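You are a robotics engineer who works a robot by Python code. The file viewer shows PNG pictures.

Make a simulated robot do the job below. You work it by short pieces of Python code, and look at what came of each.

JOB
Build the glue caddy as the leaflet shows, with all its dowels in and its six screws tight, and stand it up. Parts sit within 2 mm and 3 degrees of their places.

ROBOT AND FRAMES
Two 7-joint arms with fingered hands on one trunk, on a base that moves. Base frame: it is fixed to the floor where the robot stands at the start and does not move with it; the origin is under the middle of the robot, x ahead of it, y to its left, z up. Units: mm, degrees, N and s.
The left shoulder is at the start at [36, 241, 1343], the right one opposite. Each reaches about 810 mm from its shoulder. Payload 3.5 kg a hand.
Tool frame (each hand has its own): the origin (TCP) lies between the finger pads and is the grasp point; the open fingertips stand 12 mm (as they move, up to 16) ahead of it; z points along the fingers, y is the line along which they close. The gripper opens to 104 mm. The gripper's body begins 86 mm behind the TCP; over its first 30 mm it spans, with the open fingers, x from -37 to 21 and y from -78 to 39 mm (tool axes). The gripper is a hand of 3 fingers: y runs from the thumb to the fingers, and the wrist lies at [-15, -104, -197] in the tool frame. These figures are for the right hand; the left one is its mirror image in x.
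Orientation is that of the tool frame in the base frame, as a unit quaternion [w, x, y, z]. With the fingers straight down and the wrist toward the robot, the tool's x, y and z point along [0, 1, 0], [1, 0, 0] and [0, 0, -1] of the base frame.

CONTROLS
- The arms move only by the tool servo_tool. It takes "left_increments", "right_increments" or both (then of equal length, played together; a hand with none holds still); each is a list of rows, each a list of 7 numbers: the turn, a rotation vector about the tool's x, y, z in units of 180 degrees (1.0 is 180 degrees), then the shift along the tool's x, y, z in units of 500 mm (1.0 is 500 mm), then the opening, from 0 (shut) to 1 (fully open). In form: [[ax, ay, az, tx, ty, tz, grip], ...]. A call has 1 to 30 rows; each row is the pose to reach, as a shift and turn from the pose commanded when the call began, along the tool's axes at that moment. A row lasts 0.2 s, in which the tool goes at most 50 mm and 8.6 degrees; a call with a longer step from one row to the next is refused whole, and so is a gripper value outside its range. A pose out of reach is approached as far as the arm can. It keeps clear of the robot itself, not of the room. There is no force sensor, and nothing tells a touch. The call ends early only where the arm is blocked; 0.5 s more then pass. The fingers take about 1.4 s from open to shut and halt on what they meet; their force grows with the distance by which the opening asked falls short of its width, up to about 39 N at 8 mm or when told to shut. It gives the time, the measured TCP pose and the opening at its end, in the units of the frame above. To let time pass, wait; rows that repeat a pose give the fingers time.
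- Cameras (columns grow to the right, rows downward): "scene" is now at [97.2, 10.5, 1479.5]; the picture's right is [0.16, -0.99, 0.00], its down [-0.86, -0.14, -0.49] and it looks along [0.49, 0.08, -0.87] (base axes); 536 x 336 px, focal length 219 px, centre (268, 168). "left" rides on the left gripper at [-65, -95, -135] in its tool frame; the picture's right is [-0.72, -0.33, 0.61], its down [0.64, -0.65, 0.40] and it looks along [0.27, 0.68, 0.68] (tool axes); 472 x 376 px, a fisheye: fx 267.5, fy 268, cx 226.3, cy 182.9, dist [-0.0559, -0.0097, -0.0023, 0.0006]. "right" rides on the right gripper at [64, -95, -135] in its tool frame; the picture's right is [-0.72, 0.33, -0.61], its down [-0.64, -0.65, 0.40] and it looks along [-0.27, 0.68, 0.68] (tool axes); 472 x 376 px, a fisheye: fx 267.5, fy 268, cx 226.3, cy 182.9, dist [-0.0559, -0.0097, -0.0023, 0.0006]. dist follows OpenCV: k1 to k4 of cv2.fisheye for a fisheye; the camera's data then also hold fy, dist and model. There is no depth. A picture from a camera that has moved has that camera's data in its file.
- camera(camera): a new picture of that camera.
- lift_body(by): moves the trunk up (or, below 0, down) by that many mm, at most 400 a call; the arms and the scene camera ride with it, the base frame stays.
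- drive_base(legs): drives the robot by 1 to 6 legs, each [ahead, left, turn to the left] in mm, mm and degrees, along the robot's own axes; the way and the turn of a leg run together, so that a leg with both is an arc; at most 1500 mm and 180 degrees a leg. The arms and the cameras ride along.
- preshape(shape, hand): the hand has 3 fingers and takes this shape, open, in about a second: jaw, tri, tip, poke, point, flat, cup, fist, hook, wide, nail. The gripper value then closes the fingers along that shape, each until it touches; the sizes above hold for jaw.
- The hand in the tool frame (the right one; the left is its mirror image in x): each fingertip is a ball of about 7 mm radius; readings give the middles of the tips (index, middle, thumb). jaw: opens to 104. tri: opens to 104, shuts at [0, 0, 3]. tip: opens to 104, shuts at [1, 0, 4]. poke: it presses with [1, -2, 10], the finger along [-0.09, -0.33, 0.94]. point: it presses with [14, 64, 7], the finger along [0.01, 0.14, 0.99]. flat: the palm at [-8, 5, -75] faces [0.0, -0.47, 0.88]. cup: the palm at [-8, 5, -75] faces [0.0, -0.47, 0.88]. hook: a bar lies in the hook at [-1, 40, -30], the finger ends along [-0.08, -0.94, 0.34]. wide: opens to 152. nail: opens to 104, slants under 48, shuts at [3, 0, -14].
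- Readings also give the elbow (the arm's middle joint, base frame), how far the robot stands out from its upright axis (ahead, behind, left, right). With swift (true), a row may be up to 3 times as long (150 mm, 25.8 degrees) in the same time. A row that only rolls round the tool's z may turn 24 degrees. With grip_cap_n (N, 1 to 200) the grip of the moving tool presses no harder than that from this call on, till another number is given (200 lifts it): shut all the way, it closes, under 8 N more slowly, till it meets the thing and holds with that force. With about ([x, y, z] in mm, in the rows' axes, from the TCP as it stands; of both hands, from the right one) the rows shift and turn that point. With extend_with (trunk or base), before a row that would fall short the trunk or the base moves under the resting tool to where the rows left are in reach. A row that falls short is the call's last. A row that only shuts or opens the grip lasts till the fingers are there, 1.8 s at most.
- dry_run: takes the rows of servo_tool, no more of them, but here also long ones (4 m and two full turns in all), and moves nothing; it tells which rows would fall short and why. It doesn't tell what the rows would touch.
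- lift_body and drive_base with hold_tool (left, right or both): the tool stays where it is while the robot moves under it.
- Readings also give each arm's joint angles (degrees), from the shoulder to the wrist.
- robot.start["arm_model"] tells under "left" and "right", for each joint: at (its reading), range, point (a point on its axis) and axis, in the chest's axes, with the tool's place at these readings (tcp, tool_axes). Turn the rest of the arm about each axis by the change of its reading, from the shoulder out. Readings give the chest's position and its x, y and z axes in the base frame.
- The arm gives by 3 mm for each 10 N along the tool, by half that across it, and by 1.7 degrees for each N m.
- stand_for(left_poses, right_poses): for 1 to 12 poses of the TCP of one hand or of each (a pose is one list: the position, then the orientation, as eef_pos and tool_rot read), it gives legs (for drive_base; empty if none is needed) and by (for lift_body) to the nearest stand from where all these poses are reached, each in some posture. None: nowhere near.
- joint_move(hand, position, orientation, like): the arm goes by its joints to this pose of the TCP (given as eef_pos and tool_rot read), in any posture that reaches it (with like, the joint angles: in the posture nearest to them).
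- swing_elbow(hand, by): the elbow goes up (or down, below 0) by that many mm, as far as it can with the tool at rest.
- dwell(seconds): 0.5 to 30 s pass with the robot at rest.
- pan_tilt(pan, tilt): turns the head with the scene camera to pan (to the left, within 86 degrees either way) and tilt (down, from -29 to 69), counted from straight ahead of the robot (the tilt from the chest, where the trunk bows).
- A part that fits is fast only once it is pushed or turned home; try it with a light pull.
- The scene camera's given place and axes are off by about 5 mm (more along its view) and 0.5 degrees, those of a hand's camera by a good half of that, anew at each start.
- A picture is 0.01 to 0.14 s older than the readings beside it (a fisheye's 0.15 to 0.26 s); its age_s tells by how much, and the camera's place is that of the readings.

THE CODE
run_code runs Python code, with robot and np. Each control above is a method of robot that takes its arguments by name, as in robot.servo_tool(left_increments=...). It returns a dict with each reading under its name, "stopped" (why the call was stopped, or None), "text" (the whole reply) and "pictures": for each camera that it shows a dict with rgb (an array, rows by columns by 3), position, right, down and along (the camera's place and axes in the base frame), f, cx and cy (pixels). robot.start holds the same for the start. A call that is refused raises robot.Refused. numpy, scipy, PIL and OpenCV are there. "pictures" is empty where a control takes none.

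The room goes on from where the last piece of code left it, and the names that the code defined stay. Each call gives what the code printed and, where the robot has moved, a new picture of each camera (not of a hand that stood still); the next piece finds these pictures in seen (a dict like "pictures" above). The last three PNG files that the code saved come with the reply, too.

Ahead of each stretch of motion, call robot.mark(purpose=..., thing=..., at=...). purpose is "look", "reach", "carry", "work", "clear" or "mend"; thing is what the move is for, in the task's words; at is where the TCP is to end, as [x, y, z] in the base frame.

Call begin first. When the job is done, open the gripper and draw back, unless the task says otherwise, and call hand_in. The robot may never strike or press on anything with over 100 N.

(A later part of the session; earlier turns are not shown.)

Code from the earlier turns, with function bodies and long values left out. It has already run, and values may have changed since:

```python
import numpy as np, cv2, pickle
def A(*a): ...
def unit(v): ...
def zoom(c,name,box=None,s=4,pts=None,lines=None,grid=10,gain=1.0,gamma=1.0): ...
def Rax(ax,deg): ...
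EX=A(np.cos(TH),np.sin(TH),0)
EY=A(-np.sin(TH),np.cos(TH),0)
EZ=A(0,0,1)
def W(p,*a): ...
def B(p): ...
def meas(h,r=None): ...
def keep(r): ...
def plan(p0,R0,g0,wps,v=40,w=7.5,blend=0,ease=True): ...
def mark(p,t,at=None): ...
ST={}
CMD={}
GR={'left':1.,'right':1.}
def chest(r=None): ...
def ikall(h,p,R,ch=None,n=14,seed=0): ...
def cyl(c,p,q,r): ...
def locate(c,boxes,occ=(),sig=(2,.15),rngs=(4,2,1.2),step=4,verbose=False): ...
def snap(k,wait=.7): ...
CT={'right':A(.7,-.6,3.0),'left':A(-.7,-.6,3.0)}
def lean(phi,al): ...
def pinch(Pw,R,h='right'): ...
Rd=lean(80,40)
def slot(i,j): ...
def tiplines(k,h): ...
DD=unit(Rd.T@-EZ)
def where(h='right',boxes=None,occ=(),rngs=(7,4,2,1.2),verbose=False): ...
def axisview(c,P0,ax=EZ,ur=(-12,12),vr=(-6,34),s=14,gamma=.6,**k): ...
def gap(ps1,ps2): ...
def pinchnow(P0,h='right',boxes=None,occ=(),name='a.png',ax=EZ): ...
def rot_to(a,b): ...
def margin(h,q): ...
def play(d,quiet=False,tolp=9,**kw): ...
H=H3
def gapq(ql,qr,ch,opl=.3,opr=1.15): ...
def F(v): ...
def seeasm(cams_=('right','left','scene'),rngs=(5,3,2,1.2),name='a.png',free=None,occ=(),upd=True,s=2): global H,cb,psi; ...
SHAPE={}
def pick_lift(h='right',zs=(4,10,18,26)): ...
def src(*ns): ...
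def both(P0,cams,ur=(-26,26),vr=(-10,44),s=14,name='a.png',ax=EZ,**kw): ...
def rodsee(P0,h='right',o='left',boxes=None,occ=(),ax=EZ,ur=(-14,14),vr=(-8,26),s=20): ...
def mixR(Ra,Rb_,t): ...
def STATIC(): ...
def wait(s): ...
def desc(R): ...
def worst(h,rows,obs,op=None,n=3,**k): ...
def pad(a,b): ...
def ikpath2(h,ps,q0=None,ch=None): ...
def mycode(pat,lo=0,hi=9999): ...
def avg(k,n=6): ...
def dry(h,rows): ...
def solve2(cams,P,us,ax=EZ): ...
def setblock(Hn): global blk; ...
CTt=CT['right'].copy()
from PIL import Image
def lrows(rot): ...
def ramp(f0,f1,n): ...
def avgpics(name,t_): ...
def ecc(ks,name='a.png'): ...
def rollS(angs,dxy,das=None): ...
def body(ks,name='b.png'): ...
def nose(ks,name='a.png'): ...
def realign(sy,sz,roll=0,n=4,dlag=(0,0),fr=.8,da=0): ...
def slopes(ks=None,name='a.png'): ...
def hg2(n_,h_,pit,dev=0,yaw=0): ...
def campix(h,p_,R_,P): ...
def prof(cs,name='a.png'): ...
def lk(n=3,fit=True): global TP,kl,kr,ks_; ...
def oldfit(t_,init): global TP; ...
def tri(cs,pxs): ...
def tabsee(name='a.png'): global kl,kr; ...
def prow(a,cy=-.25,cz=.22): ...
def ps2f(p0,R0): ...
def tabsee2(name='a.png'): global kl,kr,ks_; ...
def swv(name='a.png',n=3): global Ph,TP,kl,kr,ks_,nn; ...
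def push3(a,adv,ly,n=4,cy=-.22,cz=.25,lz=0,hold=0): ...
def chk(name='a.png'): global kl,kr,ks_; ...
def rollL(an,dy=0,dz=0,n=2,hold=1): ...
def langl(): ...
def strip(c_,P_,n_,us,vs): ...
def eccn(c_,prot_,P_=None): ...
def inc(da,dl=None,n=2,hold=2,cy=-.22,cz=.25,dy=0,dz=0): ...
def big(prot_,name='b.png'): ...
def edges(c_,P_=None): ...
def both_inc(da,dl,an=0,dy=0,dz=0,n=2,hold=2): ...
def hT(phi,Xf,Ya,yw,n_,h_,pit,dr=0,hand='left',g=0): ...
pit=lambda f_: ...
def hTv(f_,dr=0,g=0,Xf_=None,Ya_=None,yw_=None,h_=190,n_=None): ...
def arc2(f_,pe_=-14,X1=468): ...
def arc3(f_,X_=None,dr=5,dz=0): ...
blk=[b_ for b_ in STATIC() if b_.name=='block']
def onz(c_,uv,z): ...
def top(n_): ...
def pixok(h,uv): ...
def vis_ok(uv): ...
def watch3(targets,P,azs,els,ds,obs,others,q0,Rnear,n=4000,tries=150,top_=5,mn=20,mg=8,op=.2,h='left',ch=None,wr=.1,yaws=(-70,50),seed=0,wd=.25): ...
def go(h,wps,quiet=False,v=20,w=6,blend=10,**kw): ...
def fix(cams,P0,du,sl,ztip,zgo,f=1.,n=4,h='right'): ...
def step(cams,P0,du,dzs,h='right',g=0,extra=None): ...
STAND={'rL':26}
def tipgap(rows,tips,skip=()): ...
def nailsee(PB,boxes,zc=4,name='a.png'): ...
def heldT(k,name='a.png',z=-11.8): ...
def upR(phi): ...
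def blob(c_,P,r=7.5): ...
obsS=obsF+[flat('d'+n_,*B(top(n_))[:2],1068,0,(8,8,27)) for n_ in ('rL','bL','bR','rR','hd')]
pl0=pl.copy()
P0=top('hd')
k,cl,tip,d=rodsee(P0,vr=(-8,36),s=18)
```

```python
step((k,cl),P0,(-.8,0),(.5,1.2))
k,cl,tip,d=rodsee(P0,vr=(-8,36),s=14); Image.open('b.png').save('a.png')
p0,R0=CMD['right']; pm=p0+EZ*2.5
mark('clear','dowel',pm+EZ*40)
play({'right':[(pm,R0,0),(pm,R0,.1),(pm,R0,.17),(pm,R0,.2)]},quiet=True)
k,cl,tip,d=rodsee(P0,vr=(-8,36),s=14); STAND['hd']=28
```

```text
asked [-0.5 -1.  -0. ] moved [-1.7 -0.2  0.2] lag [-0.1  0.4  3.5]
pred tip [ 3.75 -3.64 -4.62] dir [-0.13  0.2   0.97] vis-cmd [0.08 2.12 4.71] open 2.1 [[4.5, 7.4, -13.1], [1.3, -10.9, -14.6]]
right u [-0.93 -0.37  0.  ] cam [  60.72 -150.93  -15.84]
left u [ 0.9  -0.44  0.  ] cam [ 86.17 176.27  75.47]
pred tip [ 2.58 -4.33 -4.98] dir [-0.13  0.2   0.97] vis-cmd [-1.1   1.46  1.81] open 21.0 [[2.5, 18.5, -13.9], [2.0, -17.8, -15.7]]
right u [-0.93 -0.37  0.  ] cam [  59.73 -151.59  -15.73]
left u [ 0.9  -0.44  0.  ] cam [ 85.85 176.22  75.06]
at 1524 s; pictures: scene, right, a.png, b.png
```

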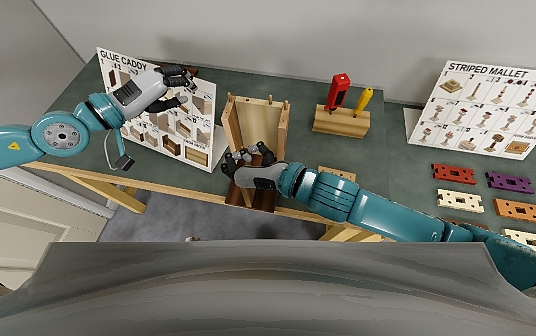

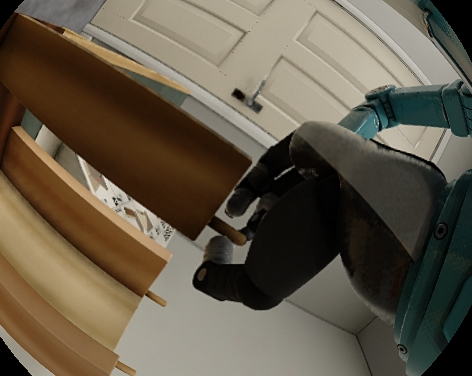

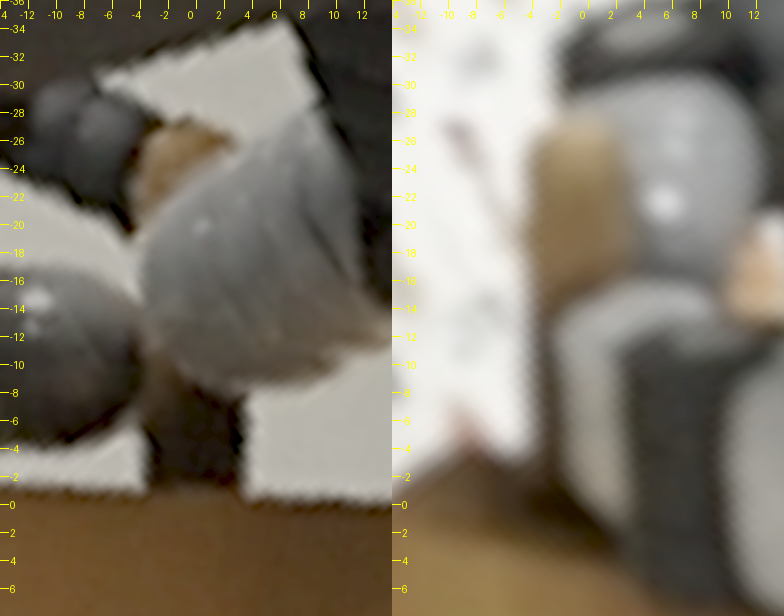

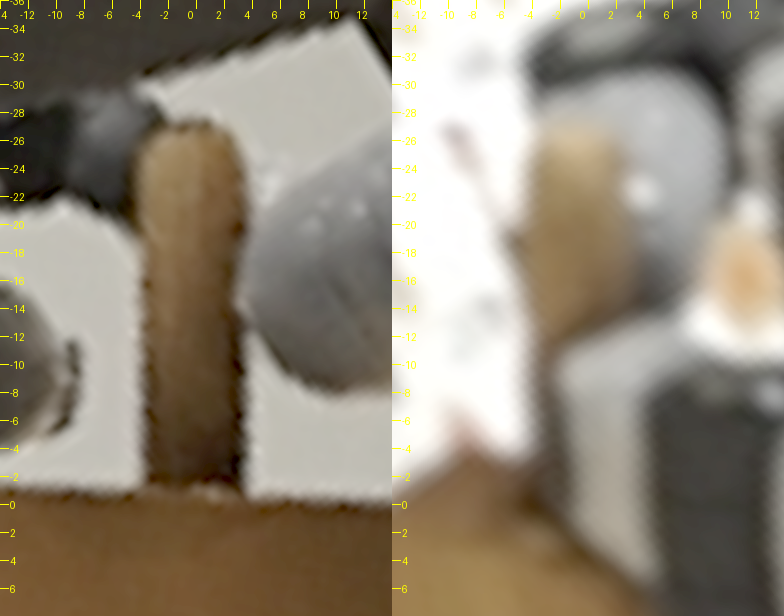

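```python
pr,Rr=CMD['right']; pl,Rl=CMD['left']; hz=unit(Rr[:,2]*A(1,1,0))
pH=pinch(slot(0,2)+EZ*62,Rd)
wR=[(pr-hz*20+EZ*10,Rr,.2),(pr-hz*26-EY*45+EZ*22,Rr,.2),(W(345,-530,1060),mixR(Rr,Rd,.4),.2),(pH+EZ*40+EX*5,Rd,.2),(pH,Rd,.2)]
ps=[(pr-hz*4+EZ*2,Rr,.2)]+plan(pr-hz*4+EZ*2,Rr,.2,wR,blend=12,v=28,w=7); rowsL=[(pl,Rl,.2)]*3+plan(pl,Rl,.2,[(pl0+W(-25,0,0),Rl,.2)],v=10); a_,b_=pad(rowsL,ps)
dense=[(a[0]*(1-f_)+b[0]*f_,a[1],0) for a,b in zip(ps[:-1],ps[1:]) for f_ in (0,.25,.5,.75)]
tg=tipgap(dense,[(2.5,18,-14),(2,-18,-15),(3,40,-20),(3,30,-17),(5,50,-40),(3,-44,-20),(-9,0,-35)]); rr=ikpath2('right',ps); d1=dry('right',ps)
w_=worst('right',ps[3:],obsS,op=.45); print(len(ps),tg,d1,w_,min(round(margin('right',r_[0])) for r_ in rr)); assert d1=='ok' and tg>2.5 and dry('left',rowsL)=='ok'
mark('reach','dowel',pinch(slot(0,2)+EZ*9,Rd))
play({'left':a_,'right':b_},grip_cap_n=30)
keep(robot.preshape(shape='tip',hand='right')); GR['right']=1.; SHAPE['right']='tip'; CT['right']=CTt
cams=seeasm(name=None,free=dict(AX=2,AY=2,Aa=1,kX=3,kY=3,ka=2)); setblock(H)
k,p,R=where('right',blk); VOR=p-meas('right')[0]; print(VOR)
P00=slot(0,2)+Rd[:,1]*-1.7; pa=pinch(P00+EZ*23,Rd)-VOR; pr,Rr=CMD['right']
rows=plan(pr,Rr,1,[(pr-EZ*6,Rd,.5),(pa+EZ*12,Rd,.17),(pa,Rd,.15)],v=6,blend=4)
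play({'right':rows},quiet=True)
k,p,R,e=pinchnow(P00,boxes=blk,name='a.png')
```

```text
18 8.4 ok (np.float64(4.0), 1, [(27, 'fing', 'handle'), (39, 'thumb', 'block'), (43, 'fing', 'block')]) 1
left bench [ 499.99 -244.4  1147.4 ] off [-0.32 -0.87  0.6 ] ang [ 0.04  0.09 -0.17] open 19.6 q [71.5, 59.2, -88.9, 105.7, -83.4, -8.8, 143.8] elbow [  92.   24. 1277.]
right bench [ 349.31 -641.3   889.6 ] off [ 0.02 -0.6   0.8 ] ang [0.08 0.14 0.18] open 20.9 q [-17.8, 47.2, -30.6, 123.2, -1.0, -30.4, -21.4] elbow [  58. -939. 1130.]
t 1527.4 robot bench [ -12.77 -490.84] head 28.5 chest z 1341.3 stopped None
AX=374.98(0.56) AY=-372.00(0.42) Aa=-0.09(0.09) kX=383.80(0.50) kY=-627.55(0.40) ka=-3.79(0.15)
resid [(2062, 572, 0.16), (2063, 175, 0.14), (2064, 326, 0.16)]
[0.17 1.08 0.42]
pinch [ 1.4  -0.22 22.91] vis-cmd [1.89 0.76 0.33] tips [[-0.7, 14.8, 3.8], [-0.3, -16.0, 3.5]] open 14.0
at 1531 s; pictures: scene, right, left, a.png
```

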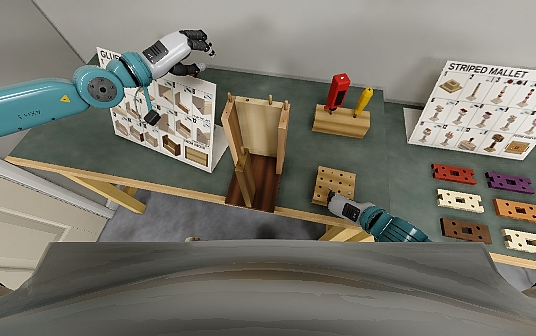

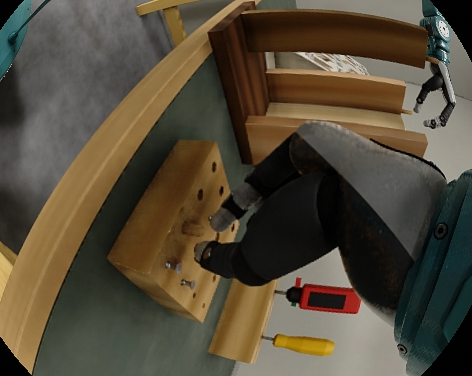

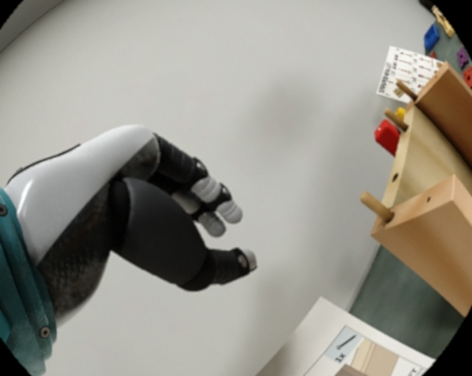

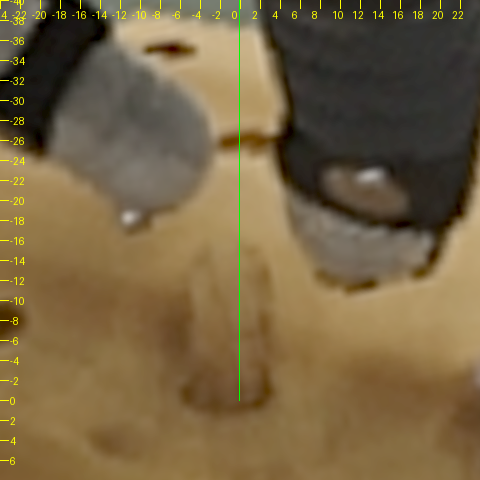

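```python
p1=CMD['right'][0]-e*A(.8,.8,1)+EZ*7.8
go('right',[(p1,Rd,.15)],v=4.5,quiet=True)
k,p,R,e=pinchnow(P00,boxes=blk,name='b.png'); print('in tool',R.T@(e*A(1,1,0))); zoom(k,'a.png',(160,180,260,280),8,gamma=.7,lines=tiplines(k,'right')+cyl(k,slot(0,2),slot(0,2)+EZ*14,4))
```

```text
pinch [-0.53  0.83  8.85] vis-cmd [1.07 1.63 1.38] tips [[-0.7, 14.8, 3.8], [-1.0, -16.5, 2.7]] open 14.0
in tool [ 0.51  0.73 -0.43]
at 1532 s; pictures: scene, right, b.png, a.png
```

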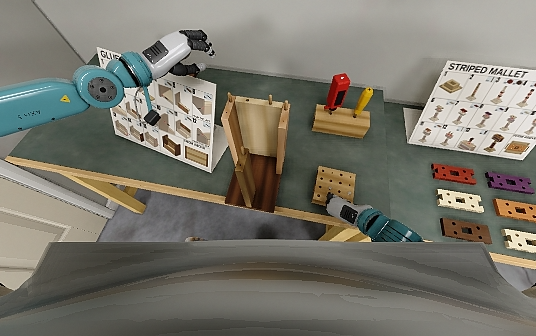

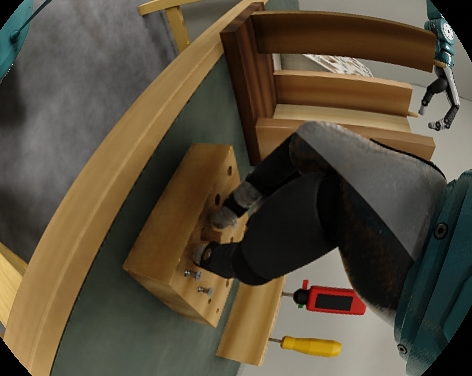

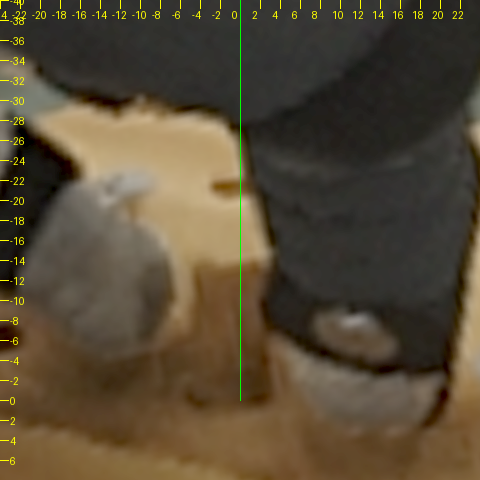

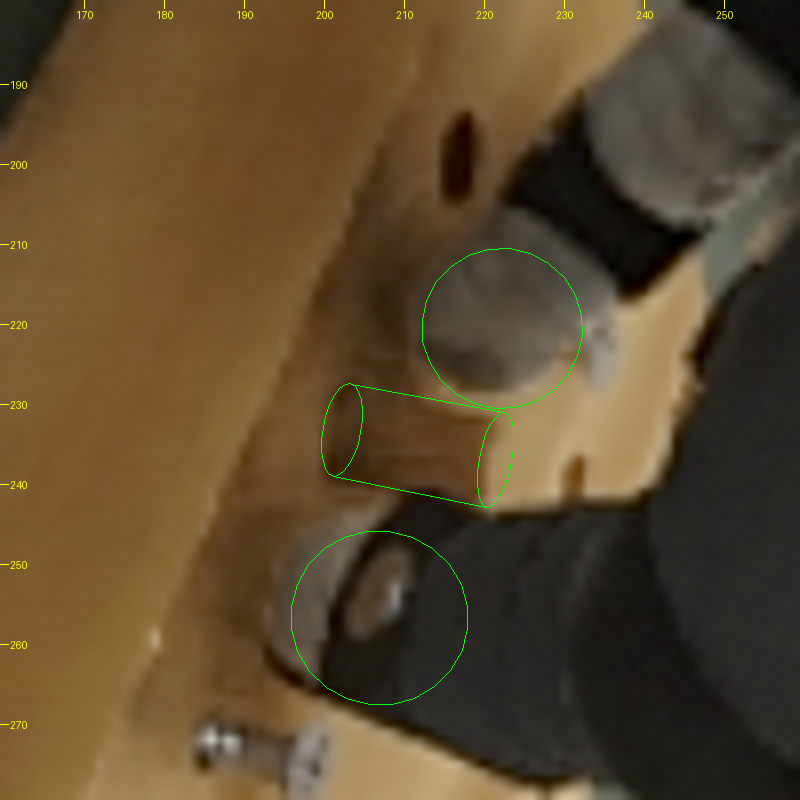

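```python
mark('carry','dowel',CMD['right'][0]+EZ*26)
k,p,R=pick_lift()
ROD=(CT['right']+DD*25,-DD)
t=p+R@ROD[0]; im,u=axisview(k,t,EZ,ur=(-16,16),vr=(-14,36),s=16,lines=[A([t,t+EZ*30])],gamma=.5); im.save('a.png'); print(B(t)-B(slot(0,2)),u)
P0=top('bL'); VOR=p-meas('right')[0]; Ri=Rax(EX,-4)@lean(80,40)
pe=P0+EZ*13-Ri@ROD[0]-VOR*.5; pr,Rr=CMD['right']
wR=[(pr+EZ*40+EX*10,Rr,0),(W(420,-580,1020),Rr,0),(W(430,-500,1140),mixR(Rr,Ri,.7),0),(pe+EZ*26-EY*25-EX*18,Ri,0),(pe,Ri,0)]
ps=plan(pr,Rr,0,wR,blend=22,v=30,w=5); obs_=[o_ for o_ in obsS if o_.name!='dbL']; w_=worst('right',ps[2:],obs_,op=.1); g_=gap([CMD['left']+(.2,)],ps); print(len(ps),w_,dry('right',ps),g_,desc(Ri),tipgap(ps,[ROD[0]+A(0,0,0)]))
```

```text
0.5 [[1.9, 10.9, 5.1], [-9.0, -4.2, -47.3], [0.1, -9.5, 3.1]]
0.0 [[1.0, 9.2, 5.4], [-9.1, -2.4, -53.7], [0.4, -9.0, 3.4]]
[-1.75 -1.13  5.98] [ 0.67 -0.75  0.  ]
19 (np.float64(0.1), 7, [(18, 'fing', 'drL'), (37, 'thumb', 'drL'), (43, 'fing', 'railR')]) ok (44, 18, 'thumb', 'fing') y az 80 el -4 | z az -15 tilt 41 13.2
at 1535 s; pictures: scene, right, a.png
```

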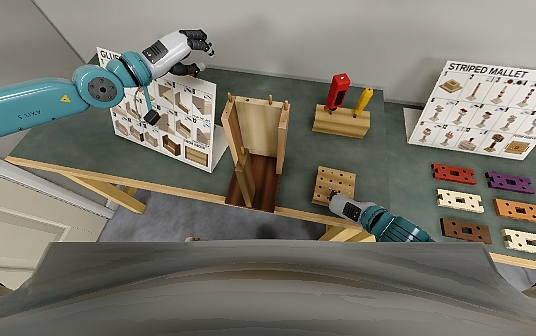

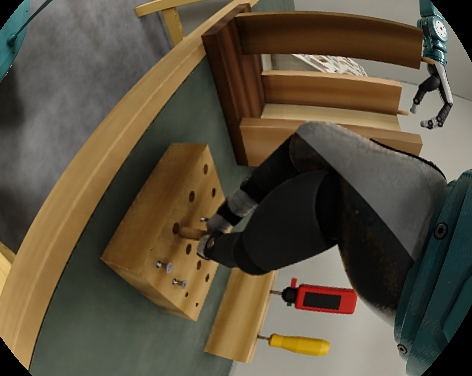

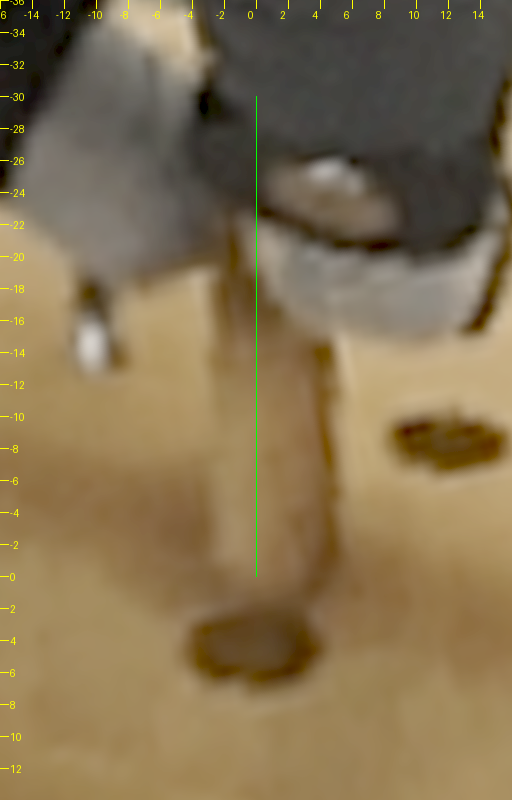

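```python
IDXP=[A(1,9,5),A(1,20,-6),A(2,30,-16),A(3,42,-36)]; THP=[A(0,-9,3),A(0,-22,-10),A(2,-33,-24)]
for phi in (55,65,80,100,115):
    Ri=lean(phi,40); pe=P0-EZ*6-Ri@ROD[0]; s_=ikall('right',pe,Ri,chest(),n=2)
    print(phi,tipgap([(pe,Ri,0)],IDXP),tipgap([(pe,Ri,0)],THP),round(s_[0][0]),dry('right',[(pe+EZ*20,Ri,0)]),gapq(A(ST['r']['left_joint angles']),s_[0][1],chest(),.2,.2)[0])
```

```text
55 9.7 37.6 17 ok (39, 'thumb', 'fing')
65 4.7 35.8 21 ok (42, 'thumb', 'fing')
80 0.4 29.9 27 ok (46, 'thumb', 'fing')
100 5.5 19.2 32 ok (57, 'thumb', 'fing')
115 13.4 14.9 34 ok (67, 'thumb', 'fing')
at 1535 s; pictures: scene
```

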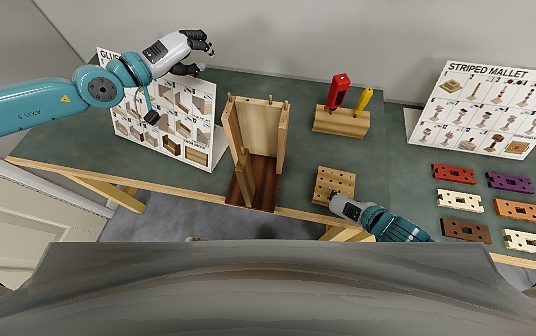

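```python
Ri=lean(113,40); pe=P0+EZ*13-Ri@ROD[0]-VOR*.5
wR=[(pr+EZ*40+EX*10,Rr,0),(W(420,-580,1020),mixR(Rr,Ri,.3),0),(W(425,-500,1145),mixR(Rr,Ri,.8),0),(pe+EZ*28-EY*25-EX*20,Ri,0),(pe,Ri,0)]
ps=plan(pr,Rr,0,wR,blend=22,v=30,w=5); w_=worst('right',ps[2:],obs_,op=.1); g_=gap([CMD['left']+(.2,)],ps); d1=dry('right',ps); print(len(ps),w_,d1,g_,tipgap(ps,[ROD[0]])); assert d1=='ok' and w_[2][0][0]>12 and tipgap(ps,[ROD[0]])>8
mark('carry','dowel',pe)
play({'right':ps+[ps[-1]]})
cams=seeasm(name=None,free=dict(AX=3,AY=3,Aa=2)); P0=top('bL')
k,cl,tip,d=rodsee(P0,vr=(-8,44),s=15)
```

```text
20 (np.float64(0.1), 10, [(28, 'fing', 'drL'), (35, 'thumb', 'dbR'), (44, 'thumb', 'bottom')]) ok (63, 19, 'fing', 'fing') 19.0
right bench [ 469.25 -344.17 1110.1 ] off [ 0.18 -1.55  0.37] ang [0.03 0.22 0.21] open 0.0 q [54.9, 15.5, -55.2, 99.8, 51.9, -62.2, -51.0] elbow [ 320. -732. 1174.]
t 1539.0 robot bench [ -12.77 -490.84] head 28.5 chest z 1341.3 stopped None
AX=374.96(0.56) AY=-371.78(0.47) Aa=-0.14(0.10)
resid [(2069, 405, 0.31), (2070, 171, 0.14), (2071, 318, 0.15)]
pred tip [ 0.56 -1.61 18.78] dir [-0.  0.  1.] vis-cmd [ 0.07 -0.89  5.09] open 0.0 [[0.3, 7.2, 5.1], [0.8, -8.3, 3.0]]
right u [-0.85 -0.53  0.  ] cam [  88.94 -140.55  108.96]
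left u [ 0.69 -0.72  0.  ] cam [142.07 136.74  82.39]
at 1539 s; pictures: scene, right, b.png
```

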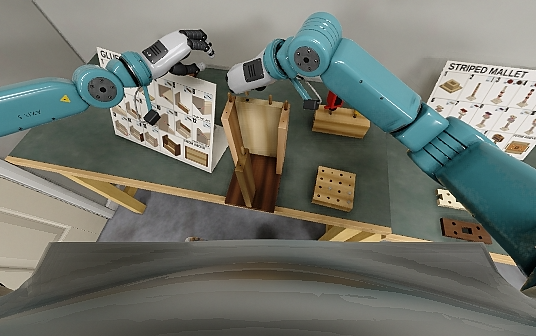

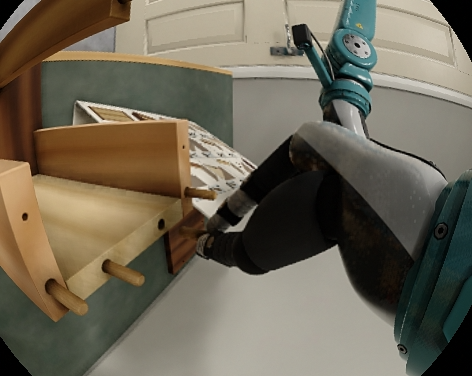

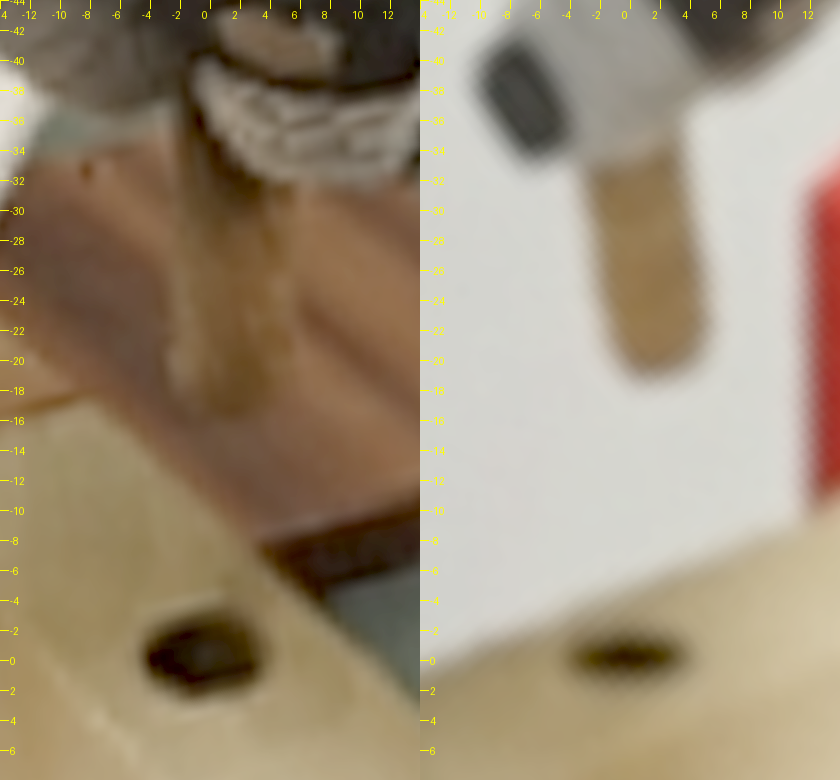

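```python
rows=fix((k,cl),P0,(1.7,2.3),(0,-.16),19.3,3.5,n=5); print(desc(rows[-1][1]),tipgap([(rows[-1][0]-EZ*9,rows[-1][1],0)],IDXP+THP)); assert dry('right',rows)=='ok'
play({'right':rows},quiet=True)
k,cl,tip,d=rodsee(P0,vr=(-8,36),s=18)
```

```text
err [ 0.  -3.2  0. ] slope [-0.09  0.14  0.  ] move [  2.3  -1.3 -15.9]
y az 113 el 5 | z az 28 tilt 48 9.8
pred tip [-1.33  2.77  1.53] dir [ 0.09 -0.13  0.99] vis-cmd [-1.57  0.96  3.27] open 0.0 [[0.3, 7.2, 5.1], [0.8, -8.3, 3.0]]
right u [-0.84 -0.54  0.  ] cam [  93.93 -146.75   63.32]
left u [ 0.69 -0.72  0.  ] cam [142.79 137.07  82.57]
at 1540 s; pictures: scene, right, b.png
```

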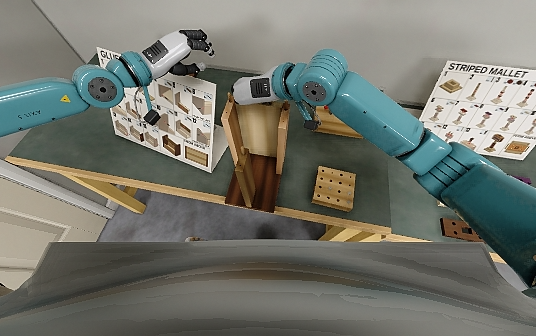

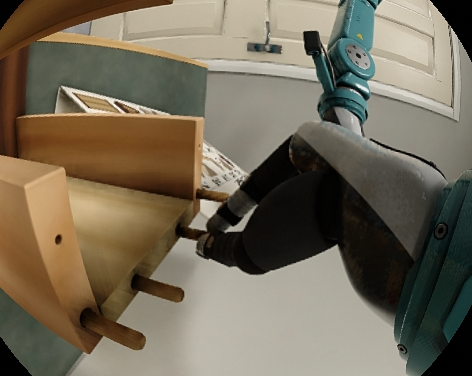

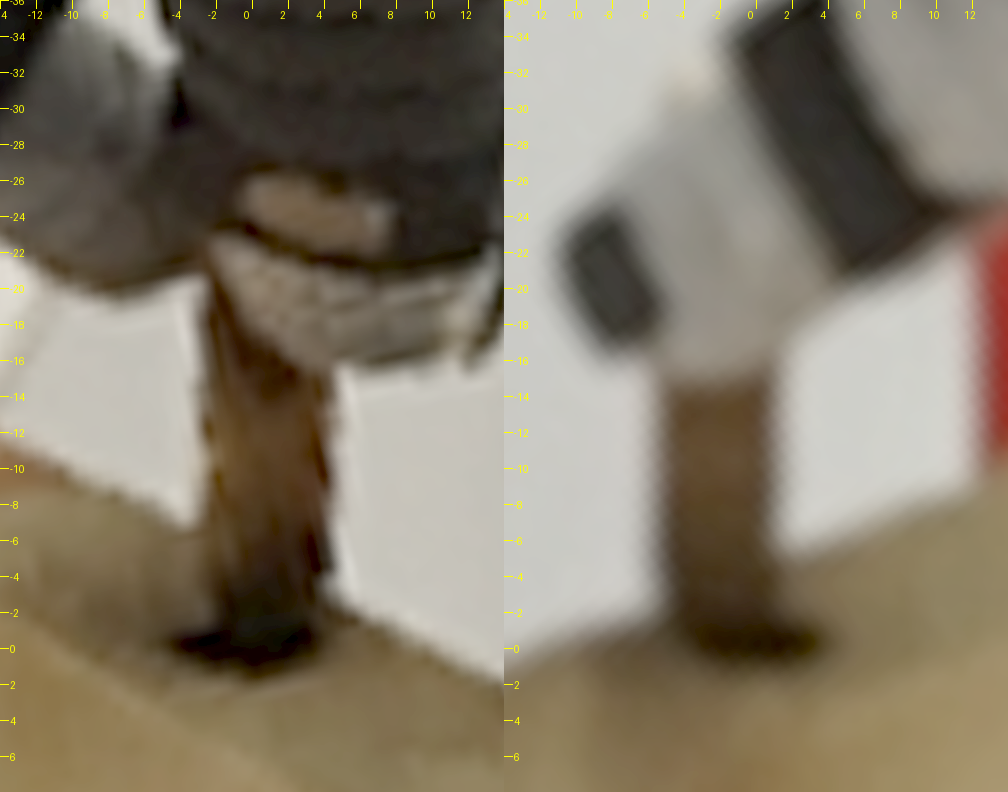

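```python
import time
mark('carry','dowel',P0+EZ*22)
step((k,cl),P0,(1.0,-1.6),(0.2,0.6,0.8))
wait(.5)
k,cl,tip,d=rodsee(P0)
print(STAND, IDXP, THP)
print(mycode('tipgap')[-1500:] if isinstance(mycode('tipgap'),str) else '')
```

```text
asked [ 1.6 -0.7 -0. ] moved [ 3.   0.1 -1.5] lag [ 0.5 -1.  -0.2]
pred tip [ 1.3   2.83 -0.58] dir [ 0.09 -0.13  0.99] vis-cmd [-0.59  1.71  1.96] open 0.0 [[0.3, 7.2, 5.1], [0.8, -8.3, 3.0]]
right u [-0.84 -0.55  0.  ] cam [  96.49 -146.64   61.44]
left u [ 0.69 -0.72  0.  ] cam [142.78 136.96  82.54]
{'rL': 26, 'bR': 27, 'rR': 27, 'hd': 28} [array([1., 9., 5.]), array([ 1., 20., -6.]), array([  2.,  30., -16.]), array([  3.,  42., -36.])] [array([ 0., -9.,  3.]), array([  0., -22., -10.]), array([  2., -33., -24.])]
at 1542 s; pictures: scene, b.png
```

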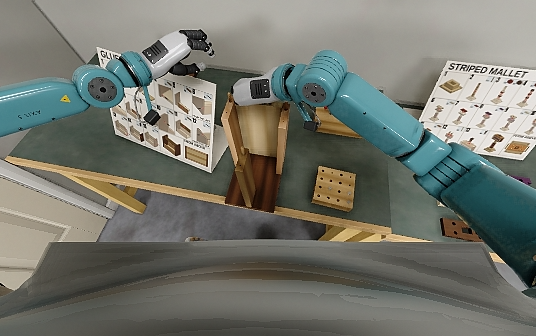

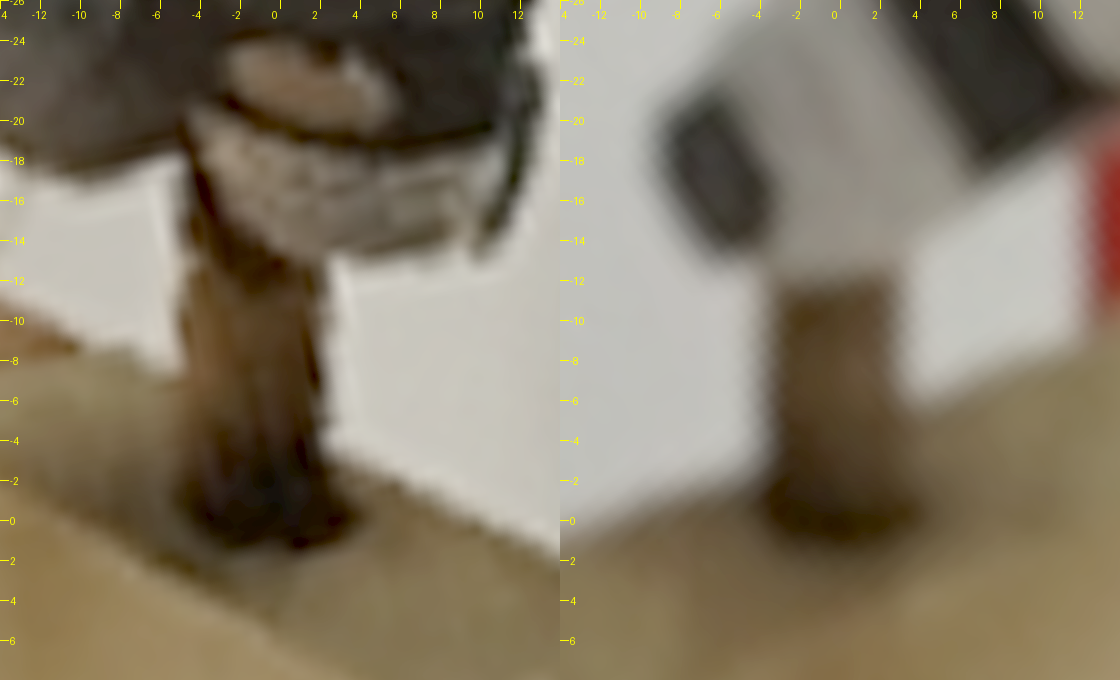

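```python
mark('work','dowel',CMD['right'][0]-EZ*6)
step((k,cl),P0,(-.9,-.4),(.2,1.2,2.6))
k,cl,tip,d=rodsee(P0,vr=(-8,36),s=16)
```

```text
asked [-0.4 -1.  -0. ] moved [-1.6 -0.1 -3. ] lag [-0.9 -0.2 -0.3]
pred tip [ 0.06  2.24 -3.94] dir [ 0.09 -0.13  0.99] vis-cmd [-1.39  2.1   1.21] open 0.0 [[0.6, 5.6, 4.3], [1.2, -5.9, 3.4]]
right u [-0.84 -0.54  0.  ] cam [  95.24 -147.24   58.07]
left u [ 0.69 -0.72  0.  ] cam [142.87 136.94  82.45]
at 1543 s; pictures: scene, right, b.png
```

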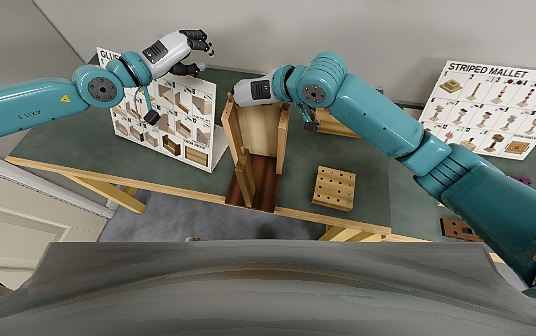

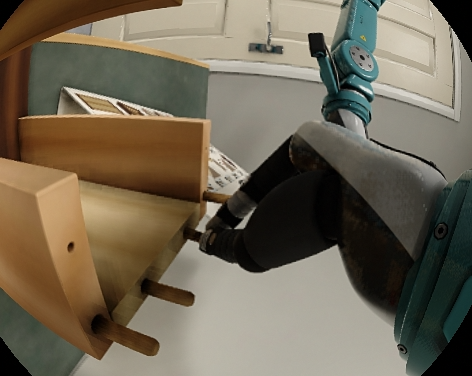

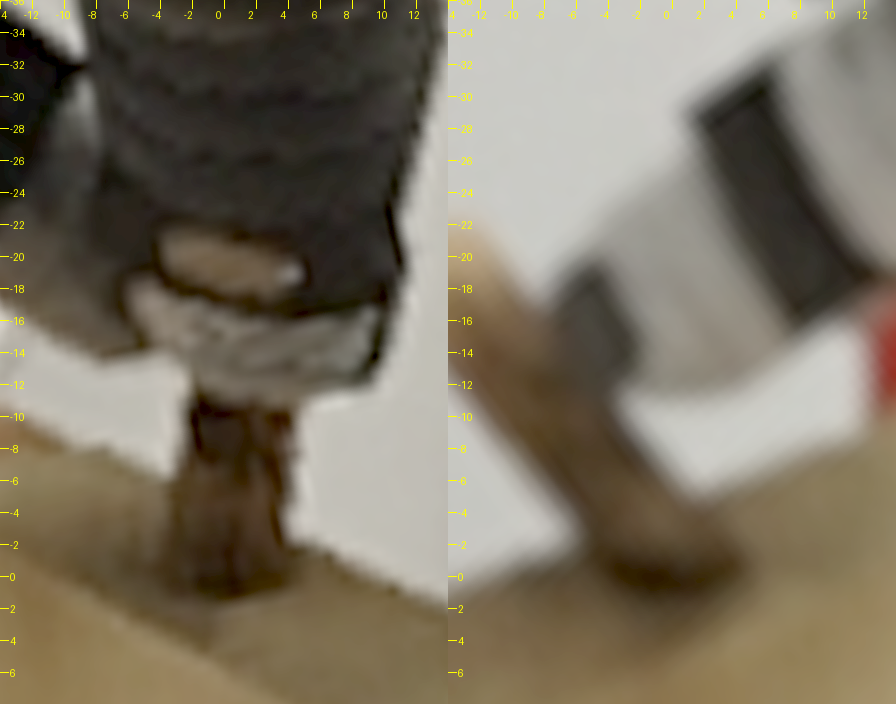

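```python
kk=avg(snap('right'),3); k,p,R=where('right',STATIC()); cl=avg(locate(snap('left'),STATIC(),sig=(2.5,.3),rngs=(7,4,2,1.2)),3)
both(P0,(avg(k,2),cl),ur=(-32,26),vr=(-10,44),s=12,name='b.png')
r_=ST['r']; print(r_['right_opening'],r_['right_fingertips'])
for t_ in A(r_['right_fingertips']): print(F(p+R@t_-P0))
print([F(R[:,i]).round(2) for i in range(3)])
Image.fromarray(cl['rgb'].astype(np.uint8)).resize((944,752),Image.BICUBIC).save('a.png')
```

```text
right u [-0.84 -0.54  0.  ] cam [  95.26 -147.26   58.1 ]
left u [ 0.69 -0.72  0.  ] cam [142.77 136.94  82.5 ]
0.0 [[0.6, 5.6, 4.3], [-9.2, -3.2, -54.8], [1.2, -5.9, 3.4]]
[ 3.84  5.01 20.5 ]
[ 32.65 -21.69  66.58]
[ 0.21 -5.92 19.65]
[array([ 0.64, -0.21, -0.74]), array([0.4 , 0.91, 0.09]), array([-0.65,  0.35, -0.67])]
at 1543 s; pictures: b.png, a.png
```

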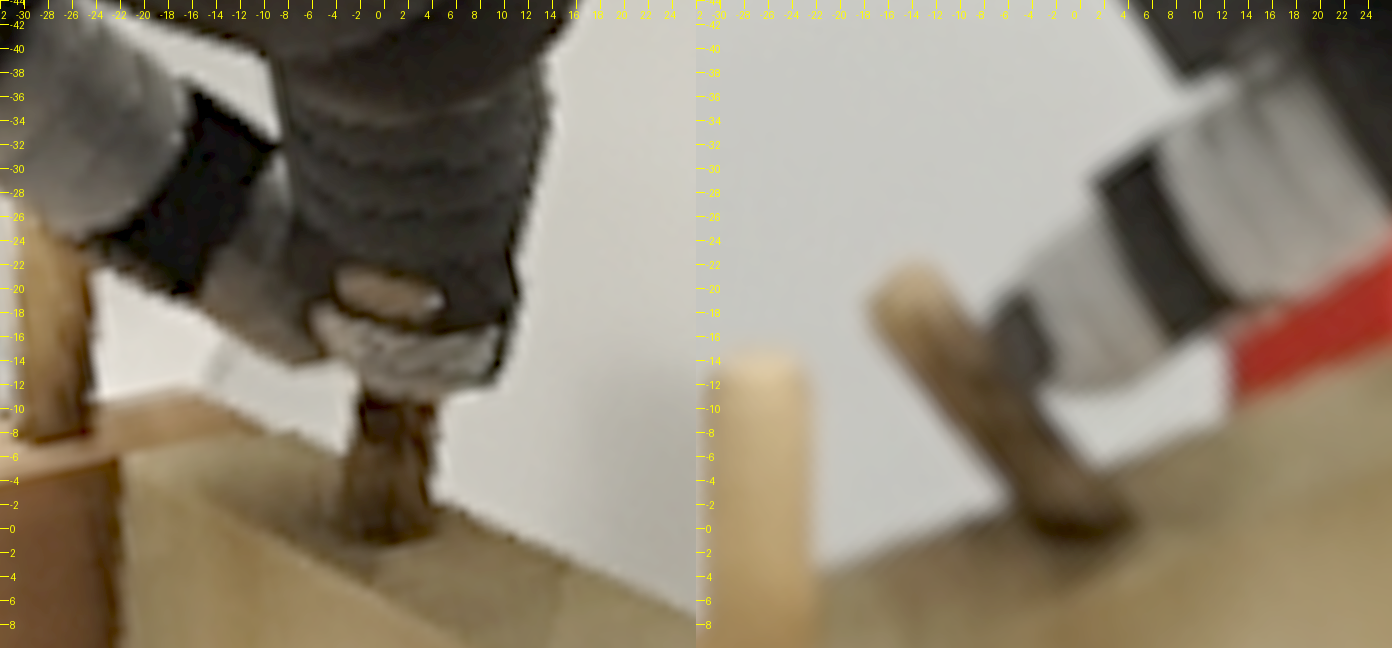

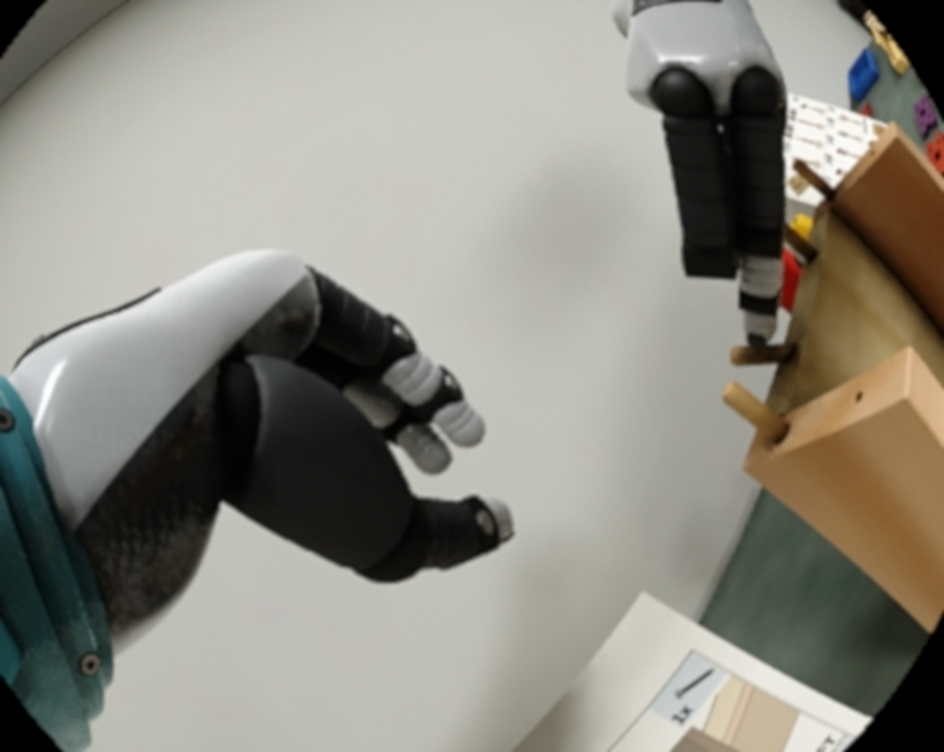

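```python
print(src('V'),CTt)
cams=(k,cl)
s_=solve2(cams,P0,(.13,-.70)); e_=solve2(cams,P0,(.4,0.)); dD=unit(EZ+s_); print(F(s_),F(e_))
pc,Rc=CMD['right']; pm=meas('right')[0]; VO=p-pm
ln=unit(s_); ynow=unit(Rc[:,1]*A(1,1,0)); yw=np.cross(EZ,ln); yw=yw*np.sign(yw@ynow); ang=np.degrees(np.arctan2(np.cross(ynow,yw)[2],ynow@yw)); print(ang)
R1=Rax(EZ,ang*.85)@Rc; R1=rot_to(R1[:,1],unit(R1[:,1]-dD*(R1[:,1]@dD)))@R1
CP=A(.6,-.3,2.0); tg=P0+e_+dD*19.5
p1=tg-VO-R1@CP; back=-ln*2+EZ*1
rows=[(pc+back*.5,Rc,.06),(pc+back,Rc,.18),(pc+back,Rc,.18)]
c0=pc+back+Rc@CP; c1=p1+R1@CP
for f_,g_ in ((.35,.1),(.7,.25),(1,.5),(1,.75),(1,.92),(1,1),(1,1)):
    R_=mixR(Rc,R1,f_); rows.append((c0+(c1-c0)*g_-R_@CP,R_,.18))
def dist_ax(q): 
    v=q-(P0+e_); t_=np.clip(v@dD,0,25); return np.linalg.norm(v-dD*t_)
for p_,R_,_ in rows[1:]: print([round(dist_ax(p_+VO+R_@A(t_)),1) for t_ in ((.5,15.5,4.5),(.8,-16,3))],end=' ')
tgp=tipgap([(a+VO,b,c) for a,b,c in rows],[t_+A(0,7,0) for t_ in IDXP]+[t_-A(0,7,0) for t_ in THP]); d1=dry('right',rows); print(desc(R1),tgp,d1,worst('right',rows,[o_ for o_ in obsS if o_.name!='dbL'],op=.3))
assert d1=='ok' and tgp>2
mark('mend','dowel',p1)
play({'right':rows},quiet=True,grip_cap_n=5)
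k,p,R=where('right',STATIC()); cl=avg(locate(snap('left'),STATIC(),sig=(2.5,.3),rngs=(7,4,2,1.2)),2)
both(P0,(k,cl),ur=(-32,26),vr=(-10,44),s=12,name='b.png')
r_=ST['r']; print(r_['right_opening'],r_['right_fingertips']); print('pinch-target',F(p+R@CP-tg),R.T@(p+R@CP-tg))
```

```text
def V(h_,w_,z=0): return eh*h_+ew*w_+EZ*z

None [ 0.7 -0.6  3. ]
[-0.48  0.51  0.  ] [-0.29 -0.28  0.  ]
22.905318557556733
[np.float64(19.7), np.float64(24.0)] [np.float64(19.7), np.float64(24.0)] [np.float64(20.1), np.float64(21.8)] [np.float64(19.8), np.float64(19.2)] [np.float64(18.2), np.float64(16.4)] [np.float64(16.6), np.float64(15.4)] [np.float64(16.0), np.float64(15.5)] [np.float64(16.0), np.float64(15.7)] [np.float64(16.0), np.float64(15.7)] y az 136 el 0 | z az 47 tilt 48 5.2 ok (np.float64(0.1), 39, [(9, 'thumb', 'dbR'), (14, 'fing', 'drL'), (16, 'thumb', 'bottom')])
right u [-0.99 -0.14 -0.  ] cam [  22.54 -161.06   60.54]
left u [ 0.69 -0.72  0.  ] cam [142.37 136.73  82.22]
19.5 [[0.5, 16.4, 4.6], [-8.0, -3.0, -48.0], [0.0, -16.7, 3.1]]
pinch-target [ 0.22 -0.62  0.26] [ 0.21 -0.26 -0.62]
at 1545 s; pictures: scene, right, b.png
```

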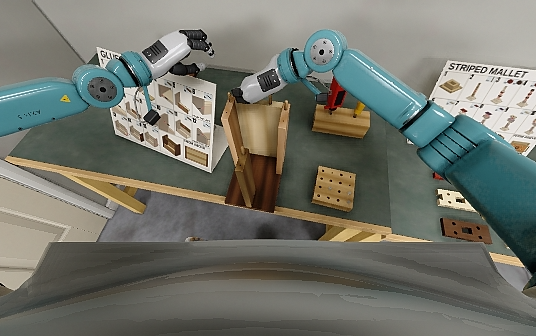

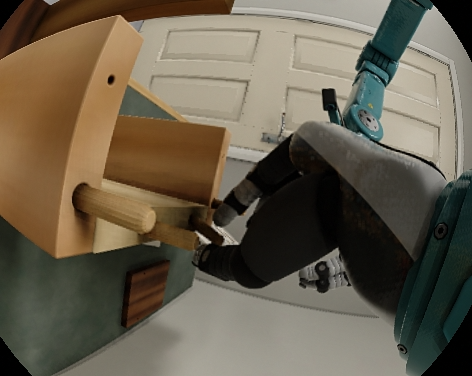

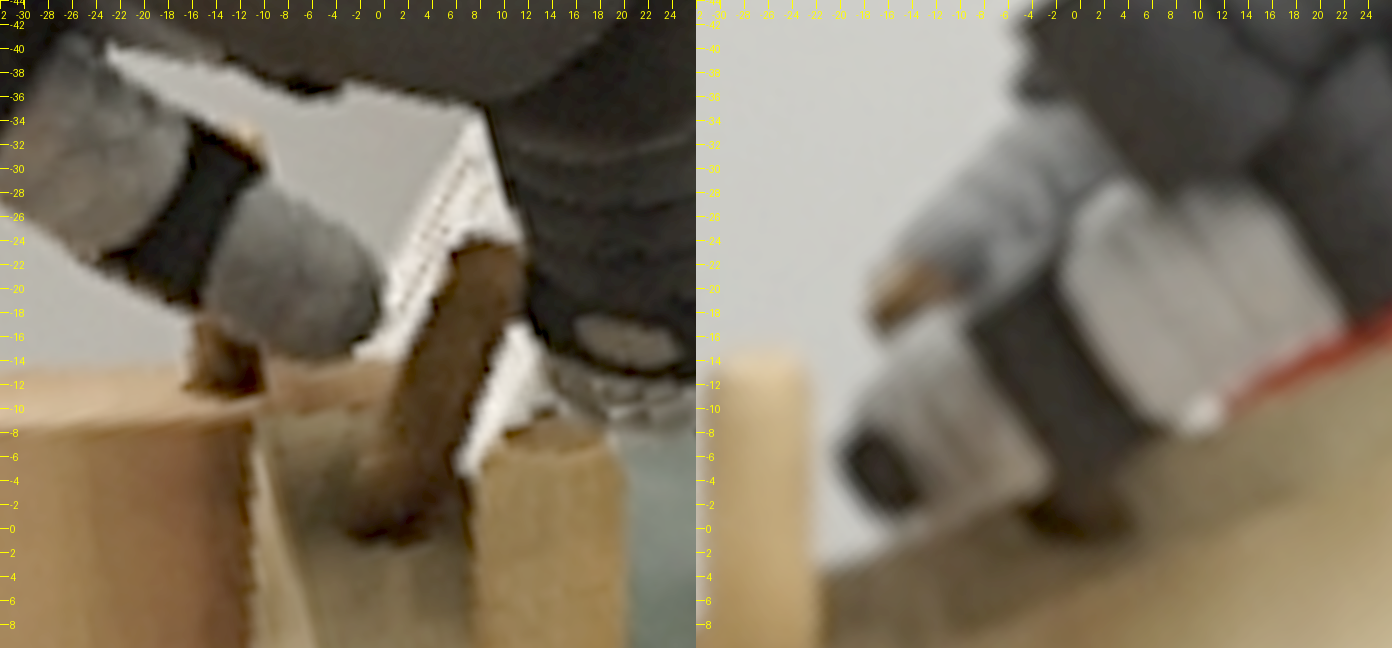

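```python
pc,Rc=CMD['right']
play({'right':[(pc,Rc,0)]*5},quiet=True,grip_cap_n=5)
ft=A(ST['r']['right_fingertips']); sep=np.linalg.norm(ft[0]-ft[2]); print(ST['r']['right_opening'],ft.tolist(),sep)
k,p,R=where('right',STATIC()); cl=locate(snap('left'),STATIC(),sig=(2.5,.3),rngs=(7,4,2,1.2))
both(P0,(k,cl),ur=(-32,26),vr=(-10,44),s=10,name='a.png')
if sep>16.3:
    VO=p-meas('right')[0]; piv=P0+e_-VO-EZ*.5; c0=pc+Rc@CP; axr=unit(np.cross(dD,EZ)); tot=np.degrees(np.arccos(dD@EZ)); rows=[]
    for f_ in (.12,.3,.5,.7,.88,1,1):
        Q=Rax(axr,tot*f_); R_=Rax(axr,12*f_)@Rc; c_=piv+Q@(c0-piv)-EZ*.5*f_; rows.append((c_-R_@CP,R_,0))
    w_=worst('right',rows,[o_ for o_ in obsS if o_.name!='dbL'],op=.15); d1=dry('right',rows); print(tot,desc(R_),w_,d1)
    assert d1=='ok' and w_[2][0][0]>4
    mark('mend','dowel',rows[-1][0])
    play({'right':rows},quiet=True)
    k,p,R=where('right',STATIC()); cl=locate(snap('left'),STATIC(),sig=(2.5,.3),rngs=(7,4,2,1.2))
    both(P0,(k,cl),ur=(-22,22),vr=(-8,40),s=14,name='b.png'); print(ST['r']['right_opening'],ST['r']['right_fingertips'],F(p+R@CP-P0),F(meas('right')[0]-CMD['right'][0]))
```

```text
4.1 [[1.2, 7.4, 4.1], [-7.7, -3.0, -56.0], [-0.3, -9.8, 3.3]] 17.28380745090618
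right u [-0.99 -0.13 -0.  ] cam [  21.41 -160.79   60.63]
left u [ 0.69 -0.72  0.  ] cam [142.84 136.64  82.31]
34.992190518436736 y az 136 el 0 | z az 46 tilt 60 (np.float64(0.1), 42, [(4, 'thumb', 'dbR'), (14, 'palm', 'drR'), (15, 'thumb', 'bottom')]) ok
Traceback (most recent call last):
  File "code868", line 11, in <module>
    assert d1=='ok' and w_[2][0][0]>4
           ^^^^^^^^^^^^^^^^^^^^^^^^^^
AssertionError
at 1547 s; pictures: scene, right, a.png
```

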